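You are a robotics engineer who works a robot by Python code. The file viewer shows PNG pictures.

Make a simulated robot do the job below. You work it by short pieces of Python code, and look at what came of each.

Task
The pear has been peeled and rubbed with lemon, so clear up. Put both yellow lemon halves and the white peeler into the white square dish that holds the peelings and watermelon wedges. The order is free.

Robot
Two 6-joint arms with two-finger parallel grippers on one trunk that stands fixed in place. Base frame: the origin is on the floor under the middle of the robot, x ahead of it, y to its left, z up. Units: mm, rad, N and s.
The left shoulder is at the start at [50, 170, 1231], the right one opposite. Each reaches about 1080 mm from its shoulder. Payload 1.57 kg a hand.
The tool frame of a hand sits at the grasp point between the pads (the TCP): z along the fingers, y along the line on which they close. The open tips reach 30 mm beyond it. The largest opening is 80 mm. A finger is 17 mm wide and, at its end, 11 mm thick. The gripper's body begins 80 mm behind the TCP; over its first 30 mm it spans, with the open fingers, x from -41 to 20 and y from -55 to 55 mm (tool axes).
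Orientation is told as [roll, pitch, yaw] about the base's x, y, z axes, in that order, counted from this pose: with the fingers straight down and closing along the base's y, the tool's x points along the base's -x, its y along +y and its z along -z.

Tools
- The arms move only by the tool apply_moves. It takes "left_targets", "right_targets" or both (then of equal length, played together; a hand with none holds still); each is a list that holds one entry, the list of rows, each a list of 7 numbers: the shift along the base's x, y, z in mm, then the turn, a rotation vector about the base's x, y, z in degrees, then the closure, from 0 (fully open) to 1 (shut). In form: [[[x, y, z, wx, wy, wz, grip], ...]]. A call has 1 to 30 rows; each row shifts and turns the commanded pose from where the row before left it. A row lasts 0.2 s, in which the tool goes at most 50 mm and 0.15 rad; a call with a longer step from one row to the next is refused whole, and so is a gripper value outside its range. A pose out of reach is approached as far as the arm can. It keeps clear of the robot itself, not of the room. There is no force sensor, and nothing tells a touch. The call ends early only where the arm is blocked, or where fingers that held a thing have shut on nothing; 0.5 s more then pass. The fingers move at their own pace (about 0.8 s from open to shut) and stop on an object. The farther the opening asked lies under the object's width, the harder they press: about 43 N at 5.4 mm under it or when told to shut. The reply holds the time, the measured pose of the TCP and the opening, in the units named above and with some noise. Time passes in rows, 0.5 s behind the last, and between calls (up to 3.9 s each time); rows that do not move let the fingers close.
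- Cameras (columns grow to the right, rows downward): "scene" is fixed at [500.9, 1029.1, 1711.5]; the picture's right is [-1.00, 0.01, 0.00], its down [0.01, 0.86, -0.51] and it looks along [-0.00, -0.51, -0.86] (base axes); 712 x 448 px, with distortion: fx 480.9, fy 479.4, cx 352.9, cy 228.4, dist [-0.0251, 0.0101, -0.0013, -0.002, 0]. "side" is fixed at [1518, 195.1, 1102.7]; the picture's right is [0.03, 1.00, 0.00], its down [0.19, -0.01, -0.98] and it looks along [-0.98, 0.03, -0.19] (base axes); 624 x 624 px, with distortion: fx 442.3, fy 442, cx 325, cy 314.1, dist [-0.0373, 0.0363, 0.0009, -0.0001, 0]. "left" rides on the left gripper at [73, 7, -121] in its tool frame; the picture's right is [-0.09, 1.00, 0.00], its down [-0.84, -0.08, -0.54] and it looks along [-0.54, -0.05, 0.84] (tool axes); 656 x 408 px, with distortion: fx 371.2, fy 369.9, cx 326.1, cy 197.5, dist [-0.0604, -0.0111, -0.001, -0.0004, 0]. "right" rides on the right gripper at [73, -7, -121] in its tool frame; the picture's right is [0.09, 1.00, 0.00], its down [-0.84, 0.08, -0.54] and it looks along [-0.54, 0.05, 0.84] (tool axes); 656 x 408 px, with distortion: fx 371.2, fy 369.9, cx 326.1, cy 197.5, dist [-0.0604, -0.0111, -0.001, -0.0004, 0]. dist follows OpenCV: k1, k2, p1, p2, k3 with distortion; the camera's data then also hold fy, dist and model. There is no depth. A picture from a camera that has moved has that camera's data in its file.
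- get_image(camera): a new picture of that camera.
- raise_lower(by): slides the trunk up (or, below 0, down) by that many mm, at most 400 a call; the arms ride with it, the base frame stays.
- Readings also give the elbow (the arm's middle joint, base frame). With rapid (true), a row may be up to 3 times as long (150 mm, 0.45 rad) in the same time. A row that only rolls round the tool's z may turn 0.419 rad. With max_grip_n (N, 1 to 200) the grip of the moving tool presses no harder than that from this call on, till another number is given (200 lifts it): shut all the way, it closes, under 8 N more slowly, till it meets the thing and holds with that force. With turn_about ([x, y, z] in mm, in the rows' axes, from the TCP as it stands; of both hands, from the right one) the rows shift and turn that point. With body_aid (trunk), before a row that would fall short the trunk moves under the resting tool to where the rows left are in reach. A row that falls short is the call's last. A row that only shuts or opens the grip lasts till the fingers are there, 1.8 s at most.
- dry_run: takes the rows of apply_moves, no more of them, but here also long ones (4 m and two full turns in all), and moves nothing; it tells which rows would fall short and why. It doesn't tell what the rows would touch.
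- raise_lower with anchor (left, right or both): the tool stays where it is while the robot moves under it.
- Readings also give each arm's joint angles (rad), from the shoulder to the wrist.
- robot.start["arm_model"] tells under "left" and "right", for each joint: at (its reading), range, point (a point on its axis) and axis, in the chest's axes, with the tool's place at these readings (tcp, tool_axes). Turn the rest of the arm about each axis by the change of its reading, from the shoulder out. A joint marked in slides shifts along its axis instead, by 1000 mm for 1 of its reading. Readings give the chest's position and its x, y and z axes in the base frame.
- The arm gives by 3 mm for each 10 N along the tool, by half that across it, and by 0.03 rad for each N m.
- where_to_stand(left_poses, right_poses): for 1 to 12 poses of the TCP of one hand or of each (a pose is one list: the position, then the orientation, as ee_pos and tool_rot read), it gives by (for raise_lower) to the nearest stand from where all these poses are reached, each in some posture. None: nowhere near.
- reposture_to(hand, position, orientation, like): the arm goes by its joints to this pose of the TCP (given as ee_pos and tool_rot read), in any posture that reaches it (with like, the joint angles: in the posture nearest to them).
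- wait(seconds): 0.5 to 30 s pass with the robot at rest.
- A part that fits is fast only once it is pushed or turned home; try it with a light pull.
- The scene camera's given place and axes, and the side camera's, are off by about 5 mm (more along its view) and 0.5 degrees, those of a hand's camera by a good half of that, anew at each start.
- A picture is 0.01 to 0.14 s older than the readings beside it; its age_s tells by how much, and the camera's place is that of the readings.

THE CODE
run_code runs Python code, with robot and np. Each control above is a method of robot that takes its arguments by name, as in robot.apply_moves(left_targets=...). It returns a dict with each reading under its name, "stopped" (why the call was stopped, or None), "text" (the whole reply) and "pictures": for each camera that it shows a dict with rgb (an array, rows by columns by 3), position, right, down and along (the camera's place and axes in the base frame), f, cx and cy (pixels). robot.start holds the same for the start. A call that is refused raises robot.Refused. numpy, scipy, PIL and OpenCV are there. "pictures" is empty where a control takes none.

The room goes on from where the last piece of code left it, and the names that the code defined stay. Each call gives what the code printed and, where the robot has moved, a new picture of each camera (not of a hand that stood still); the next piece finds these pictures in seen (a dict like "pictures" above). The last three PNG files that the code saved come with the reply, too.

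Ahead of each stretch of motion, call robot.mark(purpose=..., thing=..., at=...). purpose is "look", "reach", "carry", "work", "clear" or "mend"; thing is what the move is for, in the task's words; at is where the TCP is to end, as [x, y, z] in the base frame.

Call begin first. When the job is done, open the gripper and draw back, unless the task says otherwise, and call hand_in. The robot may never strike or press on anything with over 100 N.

Request:
begin()

```text
The code runs in /workdir/runs/start0.
time: 0.0
left_ee_pos: [793.8, 169.9, 1008.0]
left_tool_rot: [-0.001, 0.001, 0.001]
left_finger_gap: 80.1
left_joint angles: [0.0, 0.0, 0.152, 0.188, 0.0, -1.571, 0.0]
left_elbow: [693.4, 170.1, 1230.7]
right_ee_pos: [793.7, -169.4, 1008.8]
right_tool_rot: [-0.002, 0.002, 0.0]
right_finger_gap: 80.2
right_joint angles: [0.0, 0.0, 0.154, 0.188, 0.0, -1.571, 0.0]
right_elbow: [692.4, -170.1, 1232.9]
trunk travel left (down, up): [-736.0, 234.0]
chest position: [2.4, 1.0, 1230.4]
chest axes: [[1.0, 0.0, -0.0018], [0.0, 1.0, 0.0], [0.0018, 0.0, 1.0]]
at 0 s; pictures: scene, right, left, side
```

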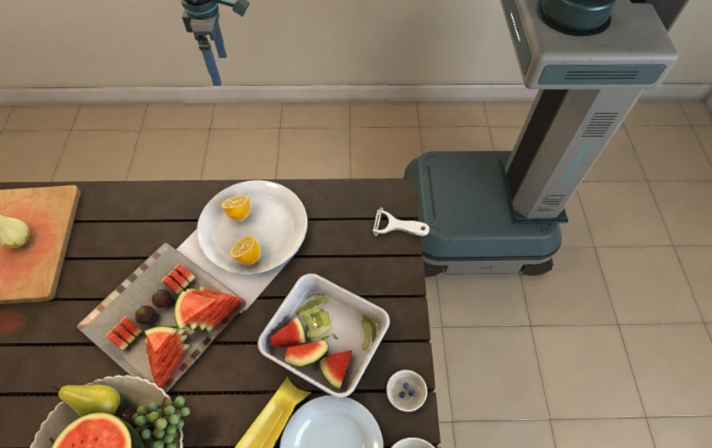

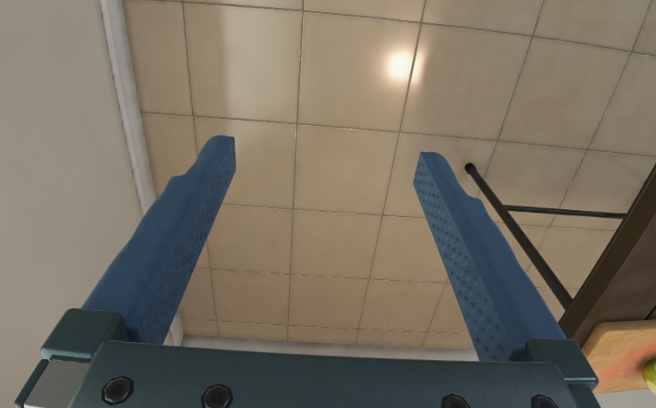

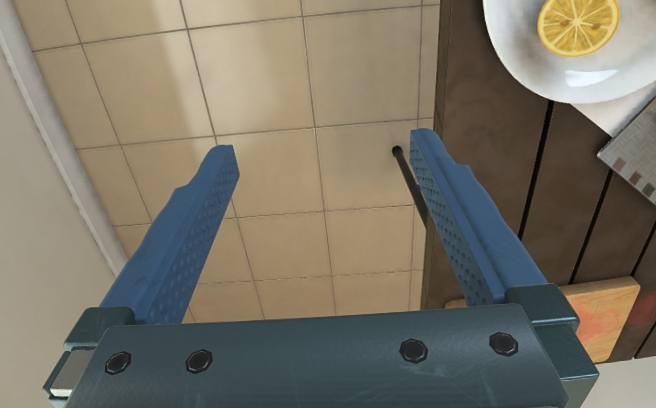

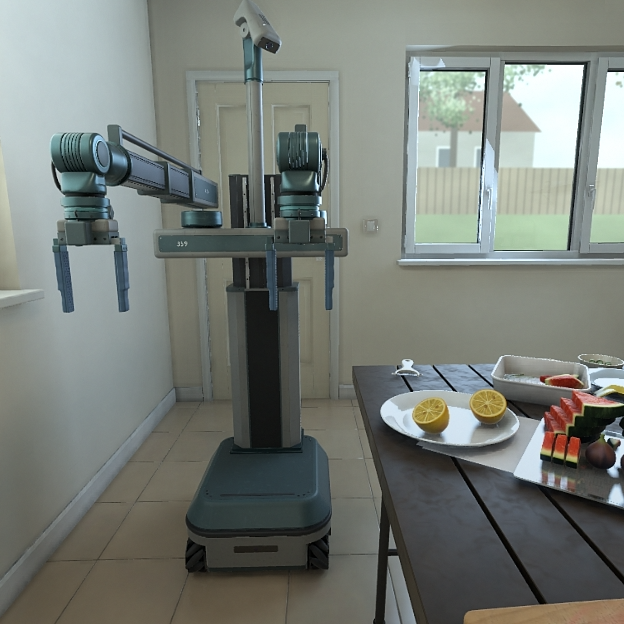

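```python
import cv2, json
from PIL import Image
print(robot.start.keys())
print(robot.start['arm_model'])
P=robot.start['pictures']
for k,v in P.items():
    print(k,{a:(b if a!='rgb' else b.shape) for a,b in v.items()})
def crop(p,box,s,name):
    im=Image.fromarray(p['rgb']).crop(box)
    im=im.resize((im.width*s,im.height*s),Image.LANCZOS); im.save(name)
crop(P['scene'],(180,160,460,420),4,'a.png')
crop(P['side'],(340,330,624,500),4,'b.png')
```

```text
dict_keys(['stopped', 'text', 'time', 'left_ee_pos', 'left_tool_rot', 'left_finger_gap', 'left_joint angles', 'left_elbow', 'right_ee_pos', 'right_tool_rot', 'right_finger_gap', 'right_joint angles', 'right_elbow', 'trunk travel left (down, up)', 'chest position', 'chest axes', 'pictures', 'arm_model'])
{'left': {'at': [0.0, 0.0, 0.15272, 0.18902, 0.0, -1.5701, 0.0], 'range': [[-1.8675, 1.8675], [0.0, 0.0], [0.0, 0.24435], [0.0, 0.24435], [-2.86234, 2.86234], [-2.00713, 2.00713], [-3.00197, 3.00197]], 'point': [[48.0, 170.0, -109.2], [47.8, 170.0, 0.8], [480.5, 170.0, 1.6], [689.5, 170.0, 1.9], [689.5, 170.0, 1.9], [789.5, 170.0, 2.1], [789.6, 170.0, -62.9]], 'axis': [[-0.0018, 0.0, 1.0], [0.0, 0.0, 0.0], [1.0, 0.0, 0.0018], [1.0, 0.0, 0.0018], [-1.0, 0.0, -0.0018], [0.0, -1.0, -0.0001], [-0.0025, -0.0001, 1.0]], 'slides': [False, False, True, True, False, False, False], 'tcp': [790.0, 170.0, -217.9], 'tool_axes': [[-1.0, 0.0, -0.0025], [0.0, 1.0, 0.0001], [0.0025, 0.0001, -1.0]]}, 'right': {'at': [0.0, 0.00017, 0.15289, 0.18867, 0.0, -1.5701, 0.0], 'range': [[-1.8675, 1.8675], [0.0, 0.0], [0.0, 0.24435], [0.0, 0.24435], [-2.86234, 2.86234], [-2.00713, 2.00713], [-3.00197, 3.00197]], 'point': [[48.0, -170.0, -109.2], [47.8, -170.0, 0.8], [480.7, -170.0, 1.6], [689.4, -170.0, 1.9], [689.4, -170.0, 1.9], [789.4, -170.0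, 2.1], [789.6, -170.0, -62.9]], 'axis': [[0.0018, 0.0, -1.0], [0.0, 0.0, 0.0], [1.0, 0.0, 0.0018], [1.0, 0.0, 0.0018], [1.0, 0.0, 0.0018], [0.0, -1.0, 0.0], [0.0025, 0.0, -1.0]], 'slides': [False, False, True, True, False, False, False], 'tcp': [790.0, -170.0, -217.9], 'tool_axes': [[-1.0, 0.0001, -0.0025], [0.0001, 1.0, 0.0], [0.0025, 0.0, -1.0]]}}
scene {'position': array([ 500.9, 1029.1, 1711.5]), 'right': array([-1.   ,  0.008,  0.   ]), 'down': array([ 0.0069,  0.8593, -0.5113]), 'along': array([-0.0041, -0.5113, -0.8594]), 'f': 480.9, 'cx': 352.9, 'cy': 228.4, 'fy': 479.4, 'dist': array([-0.0251,  0.0101, -0.0013, -0.002 ,  0.    ]), 'model': 'radial', 'age_s': 0.038, 'rgb': (448, 712, 3)}
right {'position': array([ 721.5, -177.3, 1129.3]), 'right': array([-9.190e-02,  9.958e-01,  3.000e-04]), 'down': array([0.8382, 0.0772, 0.5399]), 'along': array([ 0.5375,  0.0499, -0.8417]), 'f': 371.2, 'cx': 326.1, 'cy': 197.5, 'fy': 369.9, 'dist': array([-0.0604, -0.0111, -0.001 , -0.0004,  0.    ]), 'model': 'radial', 'age_s': 0.045, 'rgb': (408, 656, 3)}
left {'position': array([ 721.3,  176.2, 1128.7]), 'right': array([ 9.110e-02,  9.958e-01, -2.000e-04]), 'down': array([ 0.8366, -0.0765,  0.5424]), 'along': array([ 0.5402, -0.0495, -0.8401]), 'f': 371.2, 'cx': 326.1, 'cy': 197.5, 'fy': 369.9, 'dist': array([-0.0604, -0.0111, -0.001 , -0.0004,  0.    ]), 'model': 'radial', 'age_s': 0.034, 'rgb': (408, 656, 3)}
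side {'position': array([1518. ,  195.1, 1102.7]), 'right': array([0.0281, 0.9996, 0.    ]), 'down': array([ 0.1867, -0.0053, -0.9824]), 'along': array([-0.982 ,  0.0276, -0.1868]), 'f': 442.3, 'cx': 325.0, 'cy': 314.1, 'fy': 442.0, 'dist': array([-0.0373,  0.0363,  0.0009, -0.0001,  0.    ]), 'model': 'radial', 'age_s': 0.022, 'rgb': (624, 624, 3)}
at 0 s; pictures: a.png, b.png
```

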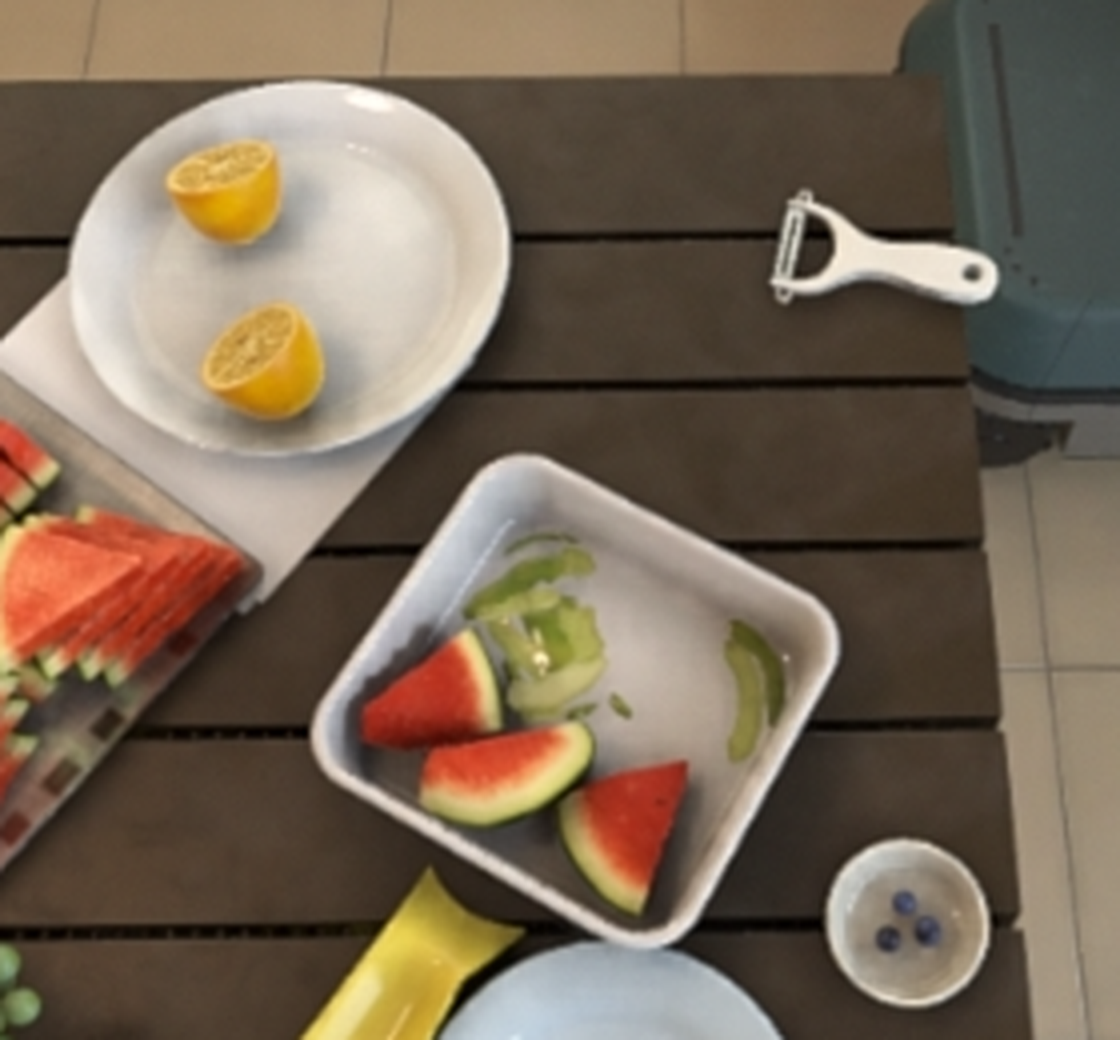

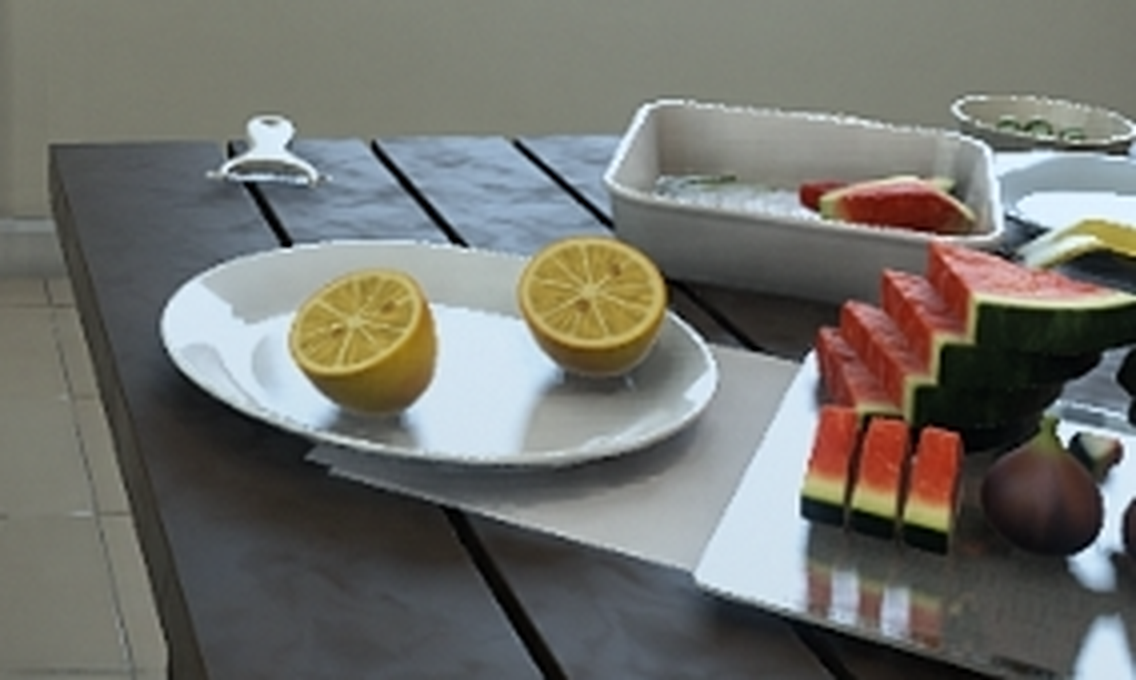

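```python
def K(p): return np.array([[p['f'],0,p['cx']],[0,p.get('fy',p['f']),p['cy']],[0,0,1.]])
def ray(p,uv):
    n=cv2.undistortPoints(np.array([[uv]],float),K(p),np.array(p['dist']))[0,0]
    d=n[0]*np.array(p['right'])+n[1]*np.array(p['down'])+np.array(p['along'])
    return np.array(p['position'],float),d/np.linalg.norm(d)
def onz(p,uv,z):
    o,d=ray(p,uv); return o+d*(z-o[2])/d[2]
def tri(*obs):
    A=np.zeros((3,3));b=np.zeros(3);R=[]
    for p,uv in obs:
        o,d=ray(p,uv);M=np.eye(3)-np.outer(d,d);A+=M;b+=M@o;R.append((o,M))
    x=np.linalg.solve(A,b)
    return x.round(1),[round(np.linalg.norm(M@(x-o)),1) for o,M in R]
def proj(p,X):
    X=np.atleast_2d(X)-np.array(p['position'])
    C=np.stack([X@p['right'],X@p['down'],X@p['along']],1)
    return cv2.projectPoints(C,np.zeros(3),np.zeros(3),K(p),np.array(p['dist']))[0][:,0]
S=P['scene'];D=P['side'];L=P['left']
sa=lambda x,y:(180+x/4-.5,160+y/4-.5)
sb=lambda x,y:(340+x/4-.5,330+y/4-.5)
print('table corner',tri((S,sa(940,75)),(D,sb(52,146))))
print('lemon1 face',tri((S,sa(222,167)),(D,sb(358,322)),(L,(578,21))))
print('lemon1 face',tri((S,sa(222,167)),(D,sb(358,322))))
print('lemon2 face',tri((S,sa(251,347)),(D,sb(592,290))))
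print('peeler hole',tri((S,sa(973,272)),(D,sb(270,122))))
print('peeler blade end',tri((S,sa(806,192)),(D,sb(208,177))))
print('peeler blade end2',tri((S,sa(782,302)),(D,sb(331,178))))
print('dish corner',tri((S,sa(520,455)),(D,sb(606,182))))
print('dish corner',tri((S,sa(838,635)),(D,sb(655,102))))
print('dish corner',tri((S,sa(650,945)),(D,sb(985,140))))
crop(L,(440,0,656,200),5,'a.png')
crop(S,(360,195,440,250),12,'b.png')
crop(D,(380,350,440,390),16,'c.png')
```

```text
table corner (array([340.1, 302.9, 732.8]), [np.float64(2.3), np.float64(2.3)])
lemon1 face (array([774.9, 399.7, 781.7]), [np.float64(4.4), np.float64(4.6), np.float64(5.8)])
lemon1 face (array([770.3, 403.2, 783.4]), [np.float64(1.8), np.float64(1.8)])
lemon2 face (array([740.2, 523. , 784.6]), [np.float64(1.5), np.float64(1.5)])
peeler hole (array([333.7, 456.3, 746.6]), [np.float64(2.2), np.float64(2.2)])
peeler blade end (array([428.9, 395.5, 739.2]), [np.float64(2.8), np.float64(2.8)])
peeler blade end2 (array([445.6, 472.6, 742.4]), [np.float64(1.6), np.float64(1.6)])
dish corner (array([589.9, 590.3, 786.6]), [np.float64(1.2), np.float64(1.2)])
dish corner (array([425.2, 690.2, 784.1]), [np.float64(0.2), np.float64(0.2)])
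dish corner (array([521.9, 845.8, 788.1]), [np.float64(4.4), np.float64(4.4)])
at 0 s; pictures: a.png, b.png, c.png
```

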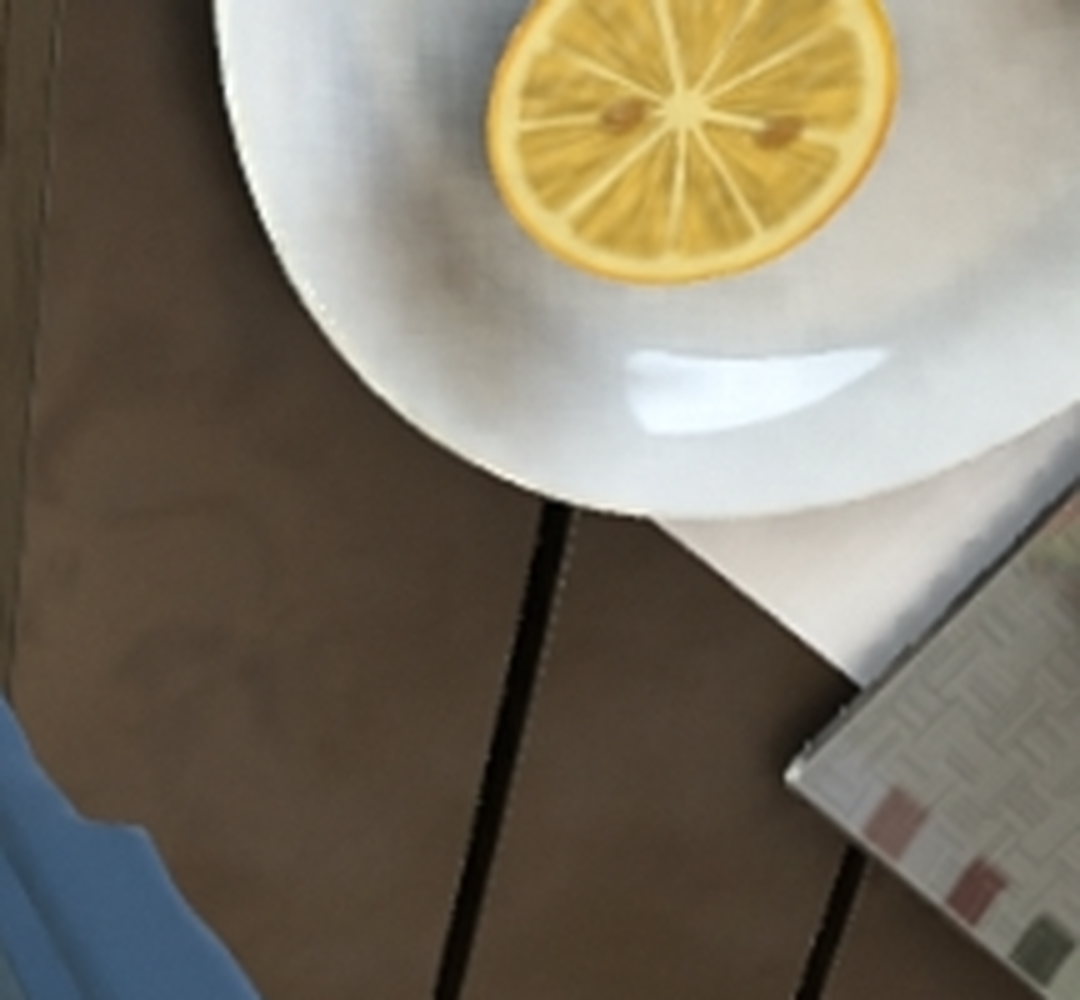

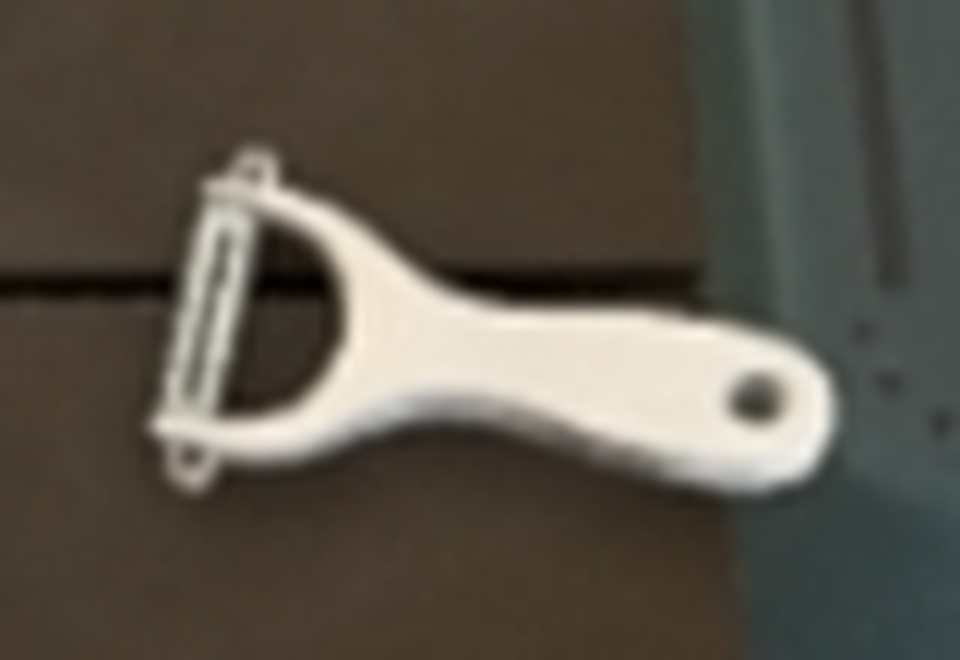

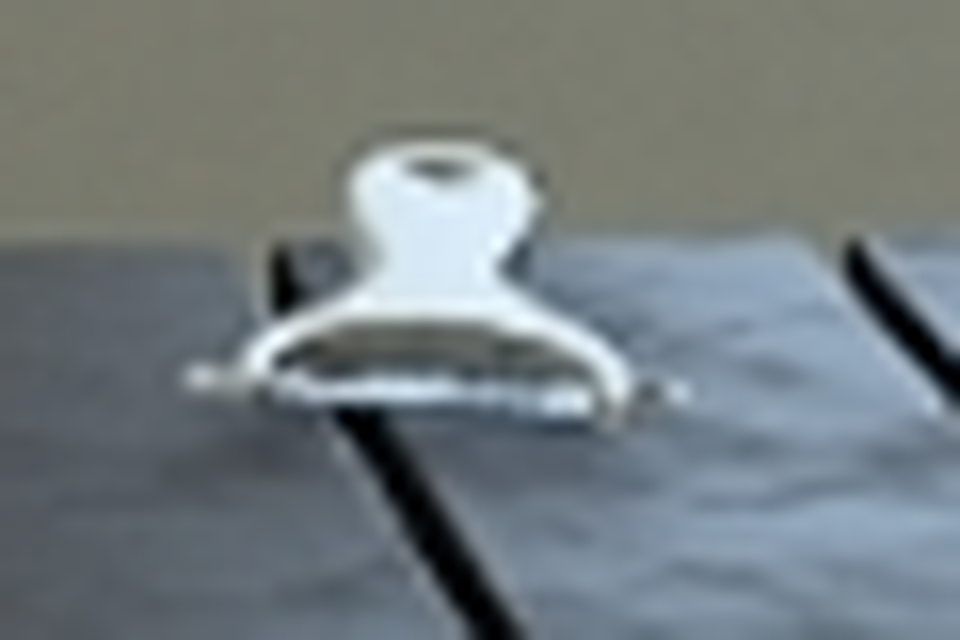

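```python
crop(S,(212,185,272,275),12,'a.png')
crop(D,(402,380,517,440),10,'b.png')
for rows in ([[0,0,-30,0,0,0,0]],[[0,0,-100,0,0,0,0]],[[-30,230,0,0,0,0,0],[0,0,-220,0,0,0,0]],[[-410,280,0,0,0,0,0]],[[-270,530,0,0,0,0,0]]):
    try: print(rows,robot.dry_run(left_targets=[rows])['text'])
    except Exception as e: print('ERR',e)
print(robot.where_to_stand(left_poses=[[765,405,785,0,0,0]])['text'])
print(robot.where_to_stand(left_poses=[[380,445,765,0,0,0]])['text'])
```

```text
[[0, 0, -30, 0, 0, 0, 0]] left hand would fall short: row 1 (row 1: the arm can't take that pose from this posture; short by 30.0 mm and 0.0 rad; no clear posture reaches the last pose from here; with body_aid the robot looks for a place from which the rows are in reach)
[[0, 0, -100, 0, 0, 0, 0]] left hand would fall short: row 1 (row 1: the arm can't take that pose from this posture; short by 99.0 mm and 0.0 rad; the last pose is in reach with the trunk moved by -100.0 mm; with body_aid the robot looks for a place from which the rows are in reach)
[[-30, 230, 0, 0, 0, 0, 0], [0, 0, -220, 0, 0, 0, 0]] left hand would fall short: row 2 (row 2: the arm can't take that pose from this posture; short by 221.0 mm and 0.0 rad; no clear posture reaches the last pose from here; with body_aid the robot looks for a place from which the rows are in reach)
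[[-410, 280, 0, 0, 0, 0, 0]] every row is in reach
[[-270, 530, 0, 0, 0, 0, 0]] every row is in reach
by: None
by: None
at 0 s; pictures: scene, side, a.png, b.png
```

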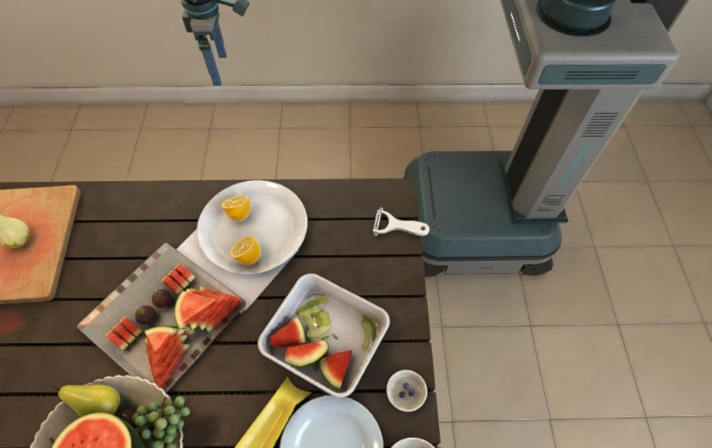

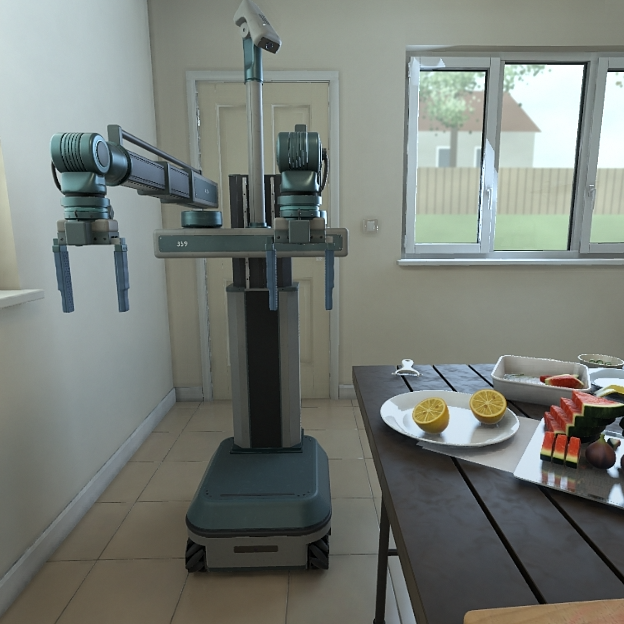

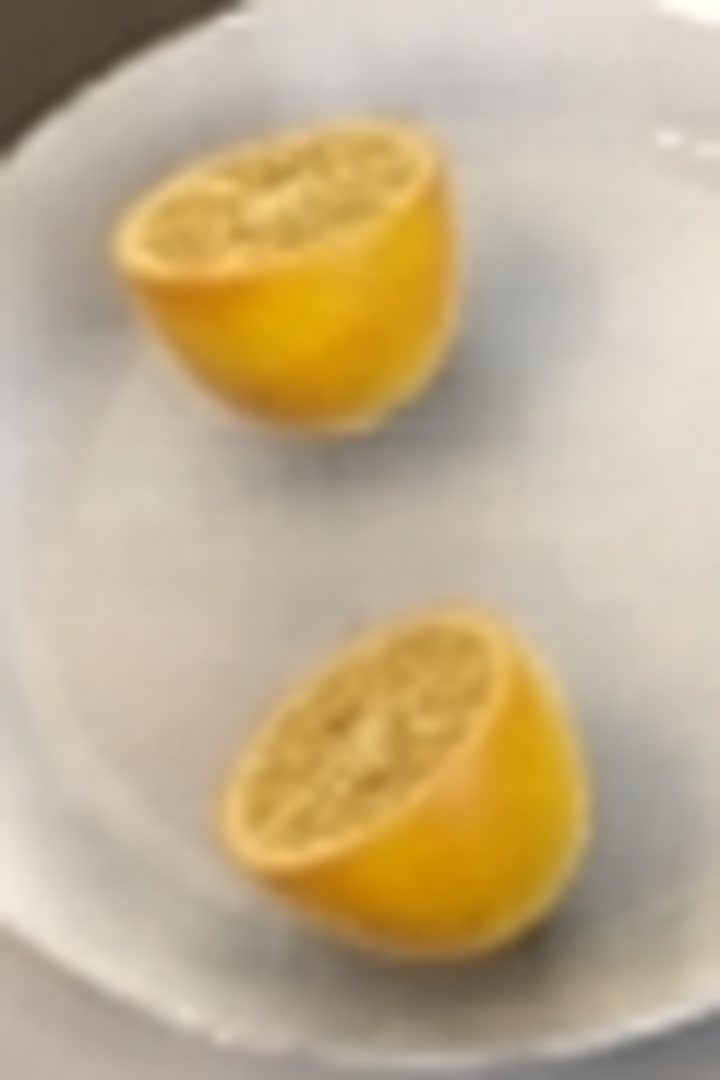

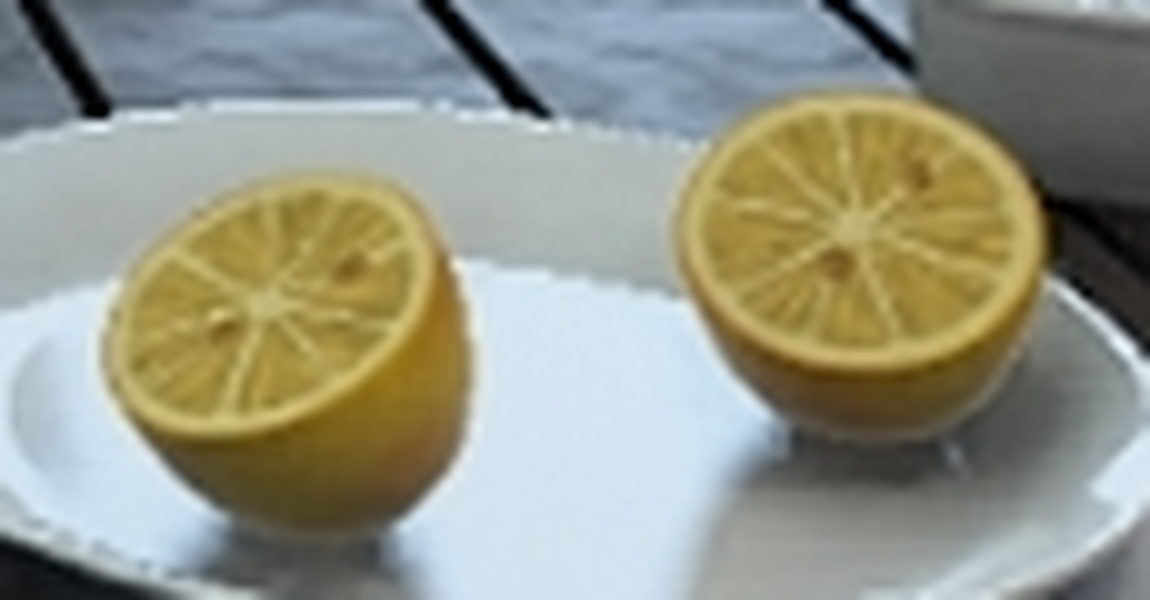

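```python
from scipy.optimize import least_squares
from scipy.spatial.transform import Rotation as Rot
ca=lambda x,y:(212+x/12-.5,185+y/12-.5)
cb=lambda x,y:(402+x/10-.5,380+y/10-.5)
def fitface(obs,c0):
    def nrm(a): 
        n=np.array([a[0],a[1],1.]);return n/np.linalg.norm(n)
    def res(q):
        c=q[:3];n=nrm(q[3:5]);r=q[5]
        u=np.cross(n,[0,1,0]);u/=np.linalg.norm(u);v=np.cross(n,u)
        t=np.linspace(0,2*np.pi,720)
        X=c+r*(np.outer(np.cos(t),u)+np.outer(np.sin(t),v))
        out=[]
        for i,(p,pts) in enumerate(obs):
            uv=proj(p,X)+q[6+2*i:8+2*i]
            cen=uv.mean(0);ang=np.arctan2(*(uv-cen).T[::-1]);rad=np.linalg.norm(uv-cen,axis=1)
            for pt in pts:
                d=np.array(pt)-cen
                out.append(np.linalg.norm(d)-np.interp(np.arctan2(d[1],d[0]),ang,rad,period=2*np.pi))
        return np.r_[out,q[6:]*0.1]
    s=least_squares(res,np.r_[c0,0.5,-0.3,30,np.zeros(2*len(obs))],diff_step=None)
    return s.x[:3].round(1),nrm(s.x[3:5]).round(3),s.x[5].round(1),s.x[6:].round(1),np.abs(s.fun).max().round(2)
o1=[(S,[ca(*p) for p in [(115,250),(150,195),(240,145),(360,118),(425,130),(442,160),(400,212),(300,262),(190,285),(135,277)]]),
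    (D,[cb(*p) for p in [(102,355),(130,275),(220,200),(330,172),(410,195),(442,255),(410,340),(320,410),(205,440),(130,412)]])]
o2=[(S,[ca(*p) for p in [(222,820),(250,740),(340,655),(450,605),(505,630),(513,675),(470,750),(380,830),(280,870),(235,855)]]),
    (D,[cb(*p) for p in [(675,230),(720,140),(850,90),(980,125),(1045,235),(1000,325),(870,372),(730,330)]])]
print(fitface(o1,[770,403,783]));print(fitface(o2,[740,523,784]))
for z in (758,808,788): print(z,robot.where_to_stand(left_poses=[[765,405,z,0,0,0]])['text'])
print(proj(D,[[793.8,169.9-45.5,978],[793.8,169.9+45.5,978],[793.7,-169.4-45.5,978.8],[793.7,-169.4+45.5,978.8]]))
print(proj(S,[[793.8,169.9-45.5,978],[793.8,169.9+45.5,978]]))
crop(D,(250,230,350,330),10,'a.png')
crop(S,(170,0,270,100),10,'b.png')
crop(D,(40,230,140,330),10,'c.png')
```

```text
(array([768.4, 402.5, 782. ]), array([ 0.203, -0.483,  0.852]), np.float64(32.8), array([-1. , -0.9,  1. , -0.1]), np.float64(0.34))
(array([744.9, 519.9, 783.4]), array([ 0.462, -0.306,  0.832]), np.float64(32.5), array([ 2. , -0.1,  1.2, -1. ]), np.float64(0.45))
758 by: None
808 by: None
788 by: None
[[270.07089612 306.67169753]
 [324.96500211 306.39694583]
 [ 64.10085909 307.37190055]
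 [119.52652605 307.03467093]]
[[220.85745675  52.95749343]
 [215.27252584  80.85249921]]
at 0 s; pictures: scene, side, a.png, b.png, c.png
```

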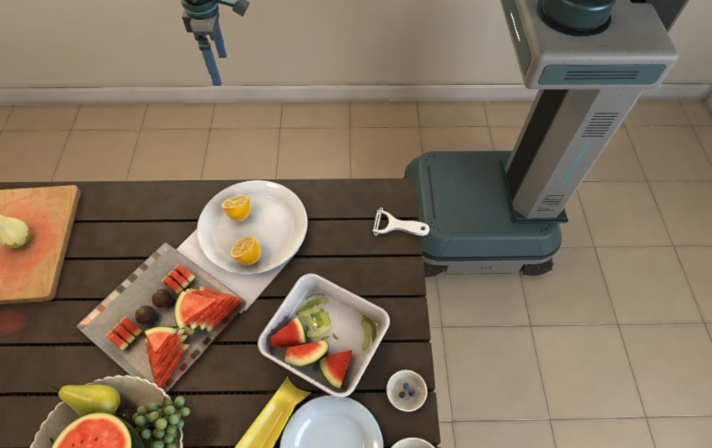

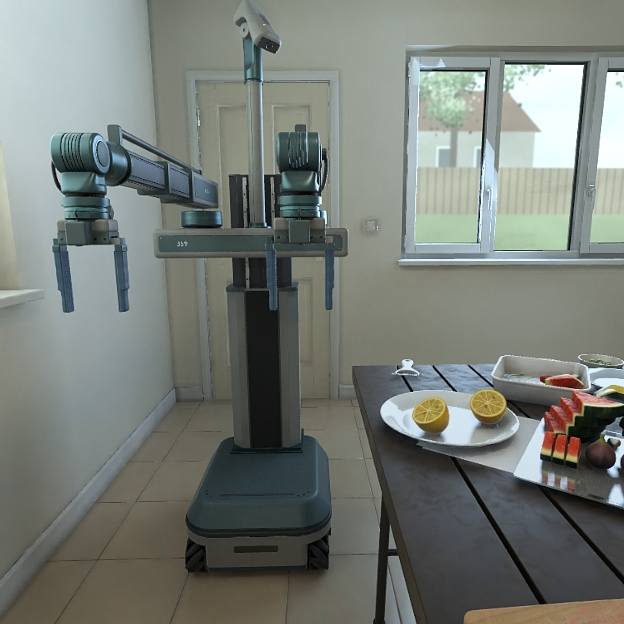

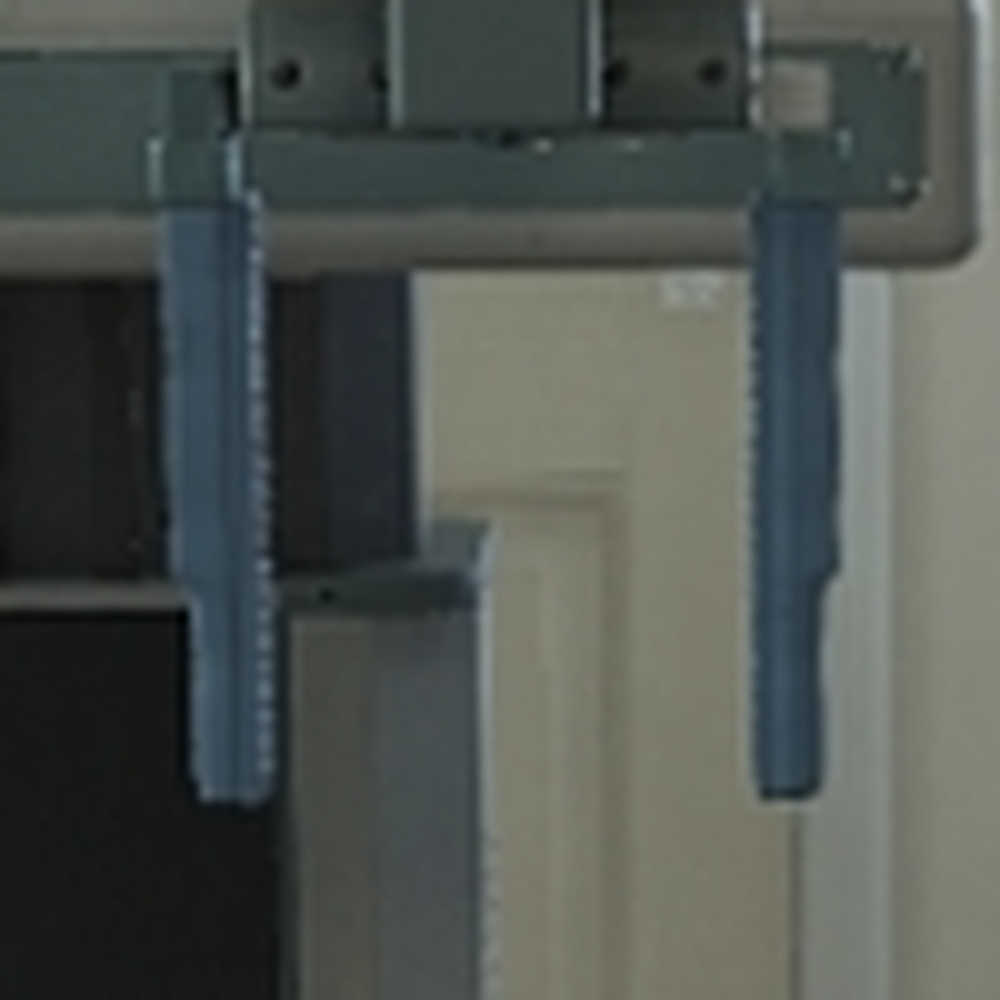

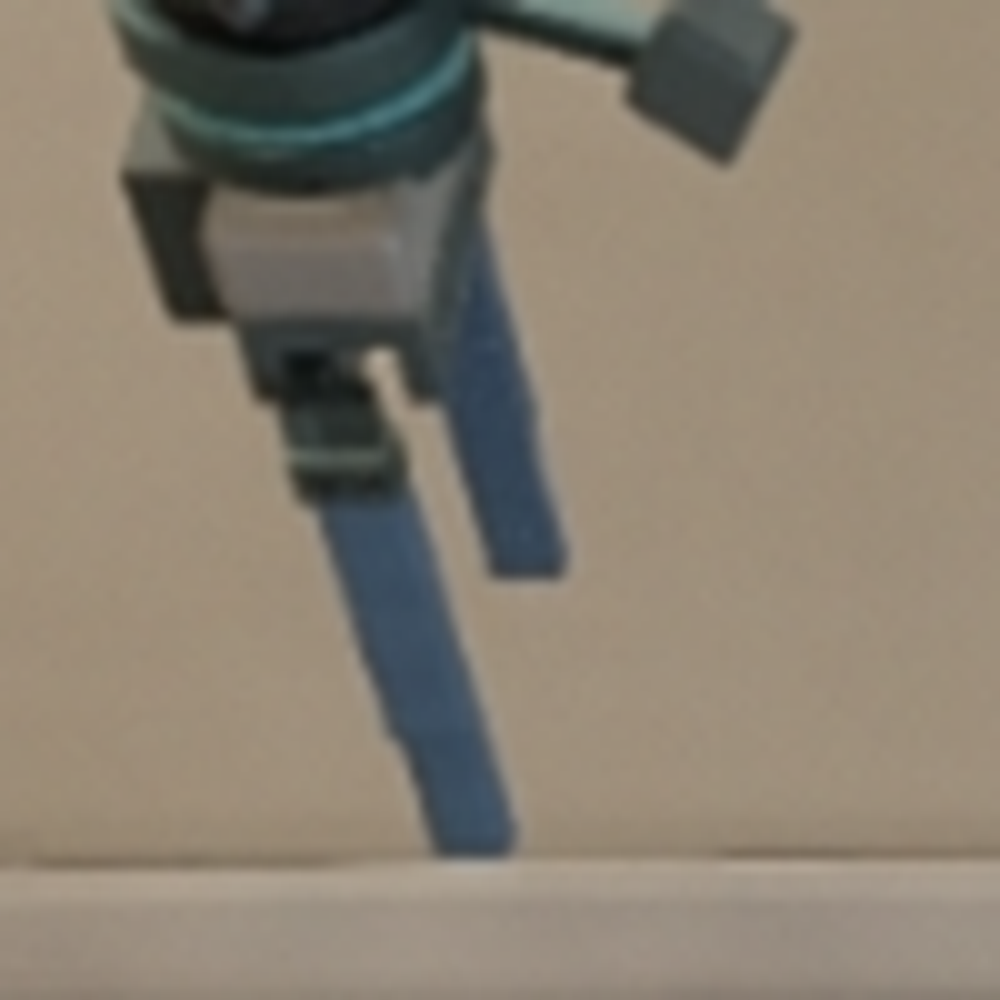

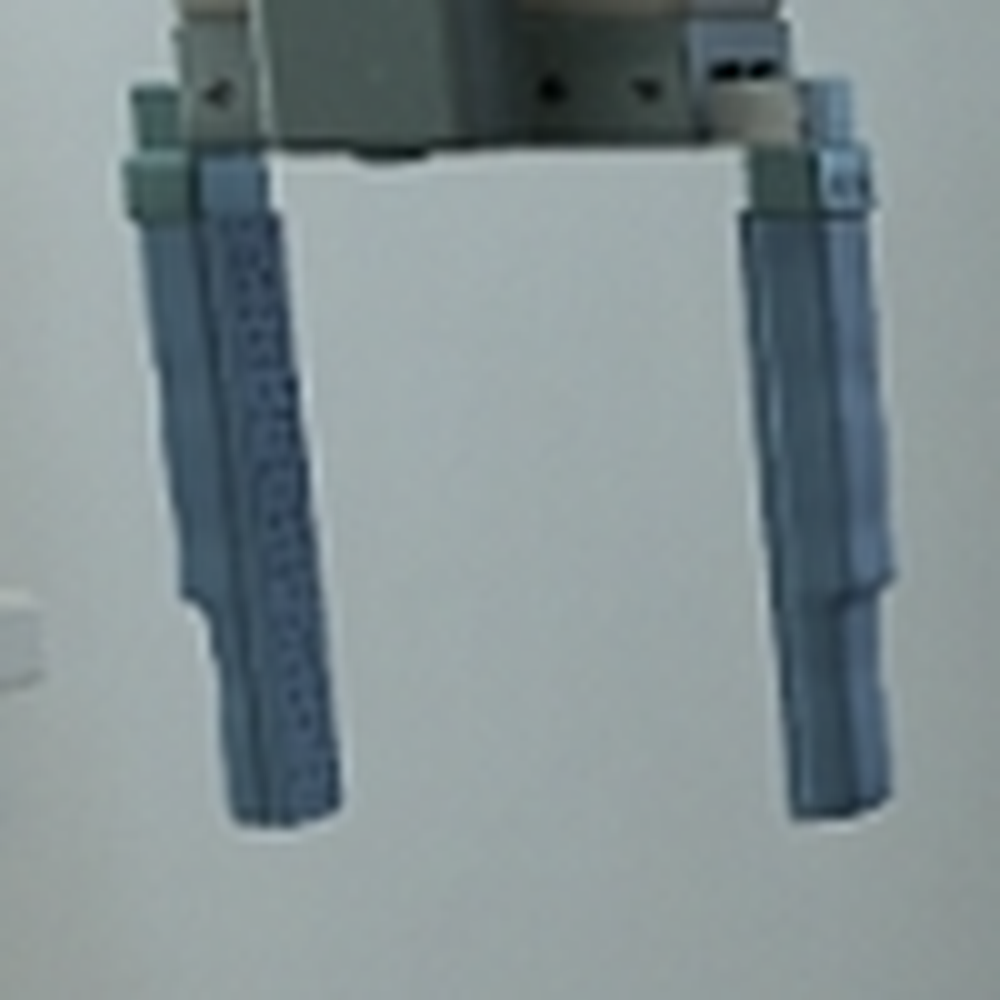

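```python
def fixcam(p,pts,uvs,Rfix=None):
    if Rfix is None:
        def res(w):
            R=Rot.from_rotvec(w).as_matrix();q=dict(p)
            for k in('right','down','along'): q[k]=R@p[k]
            return np.r_[(proj(q,pts)-uvs).ravel(),w*50]
        Rfix=Rot.from_rotvec(least_squares(res,np.zeros(3)).x)
    q=dict(p)
    for k in('right','down','along'): q[k]=Rfix.apply(np.array(p[k]))
    return q,Rfix
D2,RD=fixcam(D,np.array([[793.8,169.9-45.5,978],[793.8,169.9+45.5,978],[793.7,-169.4-45.5,978.8],[793.7,-169.4+45.5,978.8]]),np.array([[273,309.2],[328.4,308.9],[68,311],[123.5,310.5]]))
S2,RS=fixcam(S,np.array([[793.8,169.9-40,978],[793.8,169.9+50,978]]),np.array([[222.3,57.3],[217,85.2]]))
print(np.degrees(RD.as_rotvec()),np.degrees(RS.as_rotvec()))
for nm,a,b in [('corner',(940,75),(52,146)),('hole',(973,272),(270,122)),('blade',(806,192),(208,177)),('blade2',(782,302),(331,178)),('d1',(520,455),(606,182)),('d2',(838,635),(655,102))]:
    print(nm,tri((S2,sa(*a)),(D2,sb(*b))))
print('l1',tri((S2,ca(275,203)),(D2,cb(265,305)),(L,(440+685/5-.5,108/5-.5))))
print('l2',tri((S2,ca(365,745)),(D2,cb(853,226))))
print(fitface([(S2,o1[0][1]),(D2,o1[1][1])],[770,403,783]));print(fitface([(S2,o2[0][1]),(D2,o2[1][1])],[740,523,784]))
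def topview(p,z,x0,x1,y0,y1,s=3,name='a.png',draw=None):
    # picture: right = -x, down = +y (like scene)
    xs=np.arange(x1,x0,-1/s);ys=np.arange(y0,y1,1/s)
    X,Y=np.meshgrid(xs,ys)
    uv=proj(p,np.c_[X.ravel(),Y.ravel(),np.full(X.size,z)]).reshape(*X.shape,2).astype(np.float32)
    im=cv2.remap(np.ascontiguousarray(p['rgb']),uv[...,0],uv[...,1],cv2.INTER_CUBIC)
    T=lambda x,y:(int(round((x1-x)*s)),int(round((y-y0)*s)))
    for x in range(int(np.ceil(x0/20))*20,int(x1),20):
        for y in range(int(np.ceil(y0/20))*20,int(y1),20): cv2.circle(im,T(x,y),1,(0,255,255),-1)
        cv2.putText(im,str(x),(T(x,y0)[0]-14,12),0,.4,(0,255,255))
    for y in range(int(np.ceil(y0/20))*20,int(y1),20): cv2.putText(im,str(y),(0,T(x0,y)[1]+4),0,.4,(0,255,255))
    if draw: draw(im,T,s)
    Image.fromarray(im).save(name)
rim=[onz(S2,sa(*q),792) for q in [(490,475),(520,457),(555,465),(815,600),(836,635),(828,675),(695,925),(655,945),(620,935),(335,780),(315,745),(325,710)]]
print(np.round(rim))
def dr(im,T,s): cv2.polylines(im,[np.array([T(*r[:2]) for r in rim])],True,(255,0,255),1)
topview(S2,745,390,720,540,880,draw=dr)
for z in (1008,908,858,808):print(z,robot.where_to_stand(left_poses=[[793.8,169.9,z,0,0,0]])['text'],robot.where_to_stand(left_poses=[[765,400,z,0,0,0]])['text'])
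```

```text
[-0.32824948  0.32404169  0.34994628] [-0.2617891  -0.23713585  0.02468626]
corner (array([343.6, 296. , 738.3]), [np.float64(1.5), np.float64(1.5)])
hole (array([336.7, 449.1, 751.3]), [np.float64(1.9), np.float64(1.9)])
blade (array([432.1, 388.6, 744.1]), [np.float64(0.7), np.float64(0.7)])
blade2 (array([448.6, 465.5, 746.9]), [np.float64(2.1), np.float64(2.1)])
d1 (array([592.4, 583.4, 790.2]), [np.float64(2.1), np.float64(2.1)])
d2 (array([427.3, 682.9, 787.5]), [np.float64(3.9), np.float64(3.9)])
l1 (array([776.7, 393.9, 786.3]), [np.float64(2.5), np.float64(2.9), np.float64(3.1)])
l2 (array([743.5, 516. , 787.9]), [np.float64(2.2), np.float64(2.2)])
(array([770.1, 396.6, 786.1]), array([ 0.202, -0.477,  0.856]), np.float64(32.8), array([-2.1, -0.2,  0. , -0.6]), np.float64(0.36))
(array([746.1, 513.5, 787.5]), array([ 0.459, -0.3  ,  0.836]), np.float64(32.4), array([ 0.7,  1. ,  0.1, -1.2]), np.float64(0.41))
[[608. 598. 792.]
 [593. 588. 792.]
 [574. 592. 792.]
 [440. 669. 792.]
 [431. 688. 792.]
 [436. 709. 792.]
 [502. 830. 792.]
 [521. 839. 792.]
 [537. 834. 792.]
 [676. 760. 792.]
 [687. 742. 792.]
 [684. 725. 792.]]
1008 by: None by: None
908 by: None by: None
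858 by: None by: None
808 by: None by: None
at 0 s; pictures: scene, side, a.png
```

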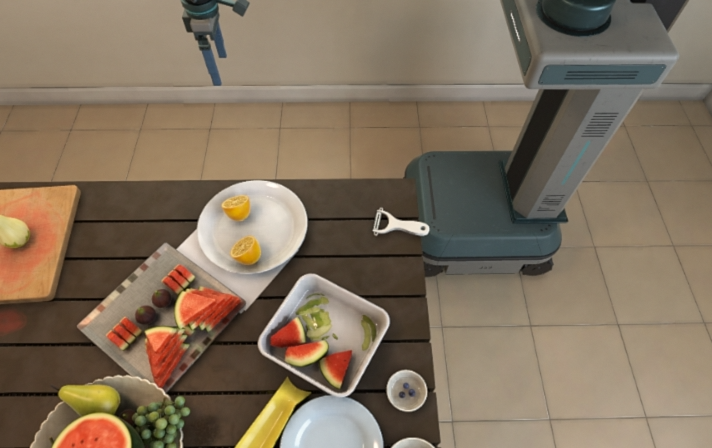

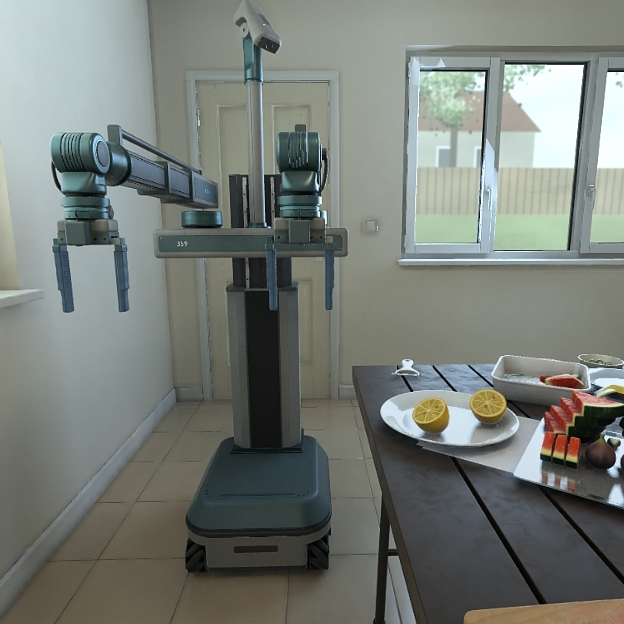

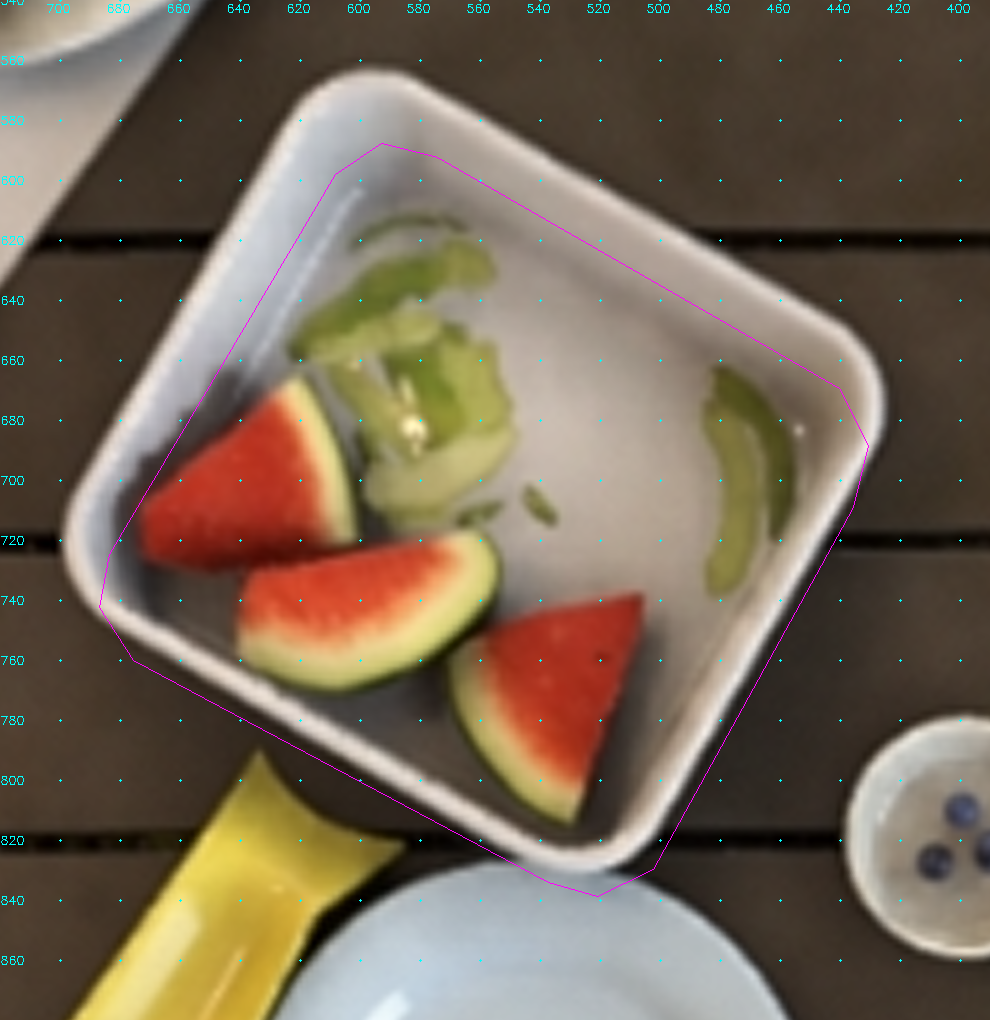

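```python
last=robot.start; grip=0.0
def show(r):
    global last
    last=r
    print('t',r['time'],'pos',r['left_ee_pos'],'rot',np.degrees(r['left_tool_rot']).round(1),'gap',r['left_finger_gap'],'stopped',r['stopped'])
def rows_to(xy,yaw,g=None,vmax=42,wmax=8.0):
    p=np.array(last['left_ee_pos'][:2]);y0=np.degrees(last['left_tool_rot'][2])
    d=np.array(xy,float)-p;dy=0 if yaw is None else yaw-y0
    g1=grip if g is None else g
    for n in range(2,31):
        t=np.linspace(0,1,n+1);s=(1-np.cos(np.pi*t))/2;ds=np.diff(s)
        if ds.max()*np.linalg.norm(d)<=vmax and ds.max()*abs(dy)<=wmax: break
    return [[float(d[0]*a),float(d[1]*a),0,0,0,float(dy*a),float(g1)] for a in ds]
def go(xy,yaw,g=None,vmax=42,**kw):
    global grip
    rows=rows_to(xy,yaw,g,vmax)
    t=robot.dry_run(left_targets=[rows])['text']
    if 'every row is in reach' not in t: print('NOT MOVED',t);return
    r=robot.apply_moves(left_targets=[rows],**kw);grip=rows[-1][6];show(r);return r
def toz(z):
    r=robot.raise_lower(by=float(z-last['left_ee_pos'][2]));show(r);return r
def setgrip(g,**kw):
    global grip
    r=robot.apply_moves(left_targets=[[[0,0,0,0,0,0,g]]],**kw);grip=g;show(r);return r
robot.mark(purpose='reach',thing='first lemon half',at=[772,398,794])
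r=go([772,398],-67)
print(r['text'])
```

```text
t 3.1 pos [770.1, 397.2, 1008.3] rot [ -0.1  -0.2 -67. ] gap 80.1 stopped None
time: 3.1
left_ee_pos: [770.1, 397.2, 1008.3]
left_tool_rot: [-0.002, -0.004, -1.169]
left_finger_gap: 80.1
left_joint angles: [0.307, 0.0, 0.161, 0.194, 0.003, -1.571, -1.478]
left_elbow: [671.4, 366.4, 1233.8]
right_ee_pos: [793.6, -169.0, 1008.8]
right_tool_rot: [-0.002, 0.002, 0.0]
right_finger_gap: 80.2
right_joint angles: [0.0, 0.0, 0.154, 0.188, 0.0, -1.571, 0.0]
right_elbow: [692.4, -170.1, 1232.9]
left joints allow a turn about the tool's z of: [1.396, -4.363]
trunk travel left (down, up): [-736.0, 234.0]
chest position: [2.4, 1.5, 1230.4]
chest axes: [[1.0, 0.0, -0.0018], [0.0, 1.0, -0.0004], [0.0018, 0.0004, 1.0]]
at 3 s; pictures: scene, left, side
```

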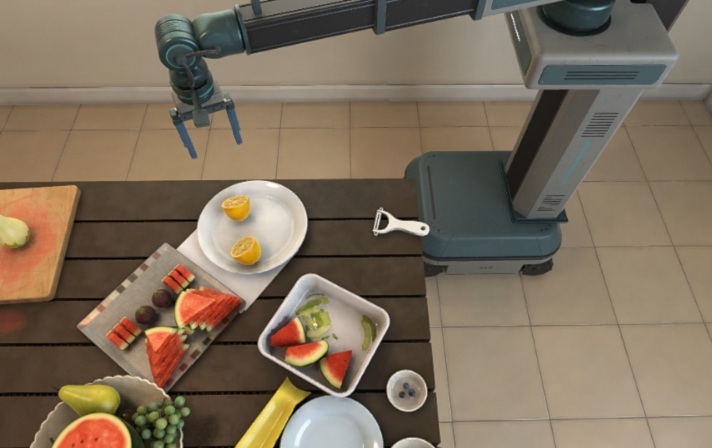

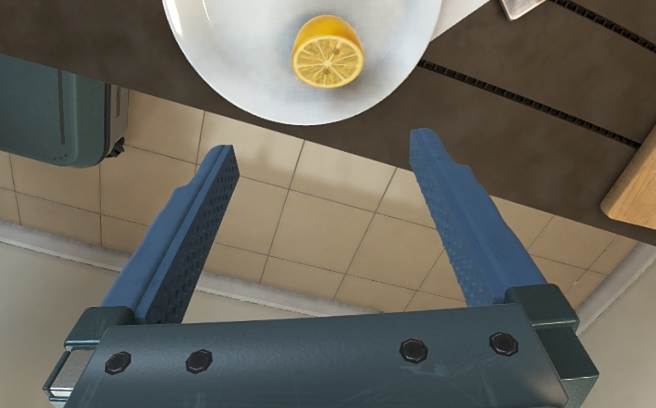

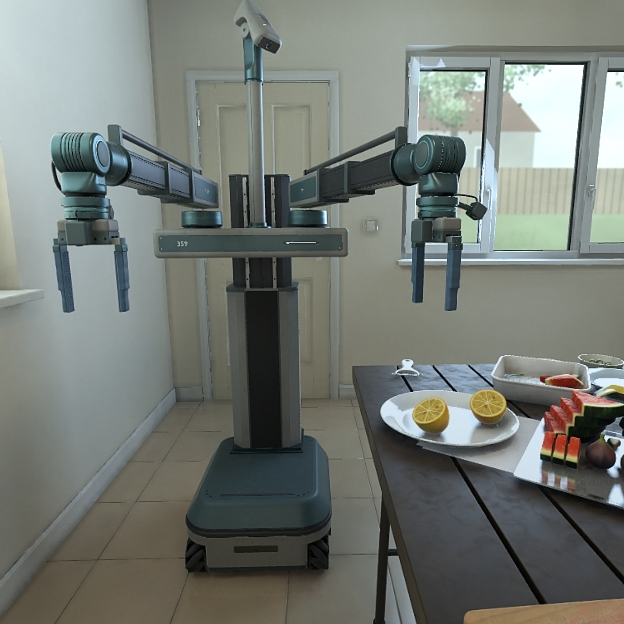

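```python
L1=seen['left'];S1=fixcam(seen['scene'],None,None,RS)[0];D1=fixcam(seen['side'],None,None,RD)[0]
def toolR(r=None):
    r=r or last
    return Rot.from_euler('xyz',r['left_tool_rot']).as_matrix()@np.diag([-1,1,-1.])
def tool2w(pts,r=None):
    r=r or last
    return np.array(r['left_ee_pos'])+np.atleast_2d(pts)@toolR(r).T
def overlay(p,pts,box,s,name):
    im=Image.fromarray(p['rgb']).crop(box);im=np.array(im.resize((im.width*s,im.height*s),Image.LANCZOS))
    for u,v in proj(p,pts): cv2.circle(im,(int((u+.5-box[0])*s),int((v+.5-box[1])*s)),3,(255,0,0),-1)
    Image.fromarray(im).save(name)
def tips(gap=None):
    g=(gap or last['left_finger_gap'])/2
    return tool2w([[x,s*y,30] for x in(-8.5,8.5) for s in(-1,1) for y in(g,g+11)])
pts=np.r_[tips(),[[773,396,786]]]
r1=last
overlay(L1,pts,(190,0,470,200),4,'a.png')
overlay(S1,pts,(160,90,280,230),8,'b.png')
overlay(D1,pts,(390,270,490,440),6,'c.png')
```

```text
at 3 s; pictures: a.png, b.png, c.png
```

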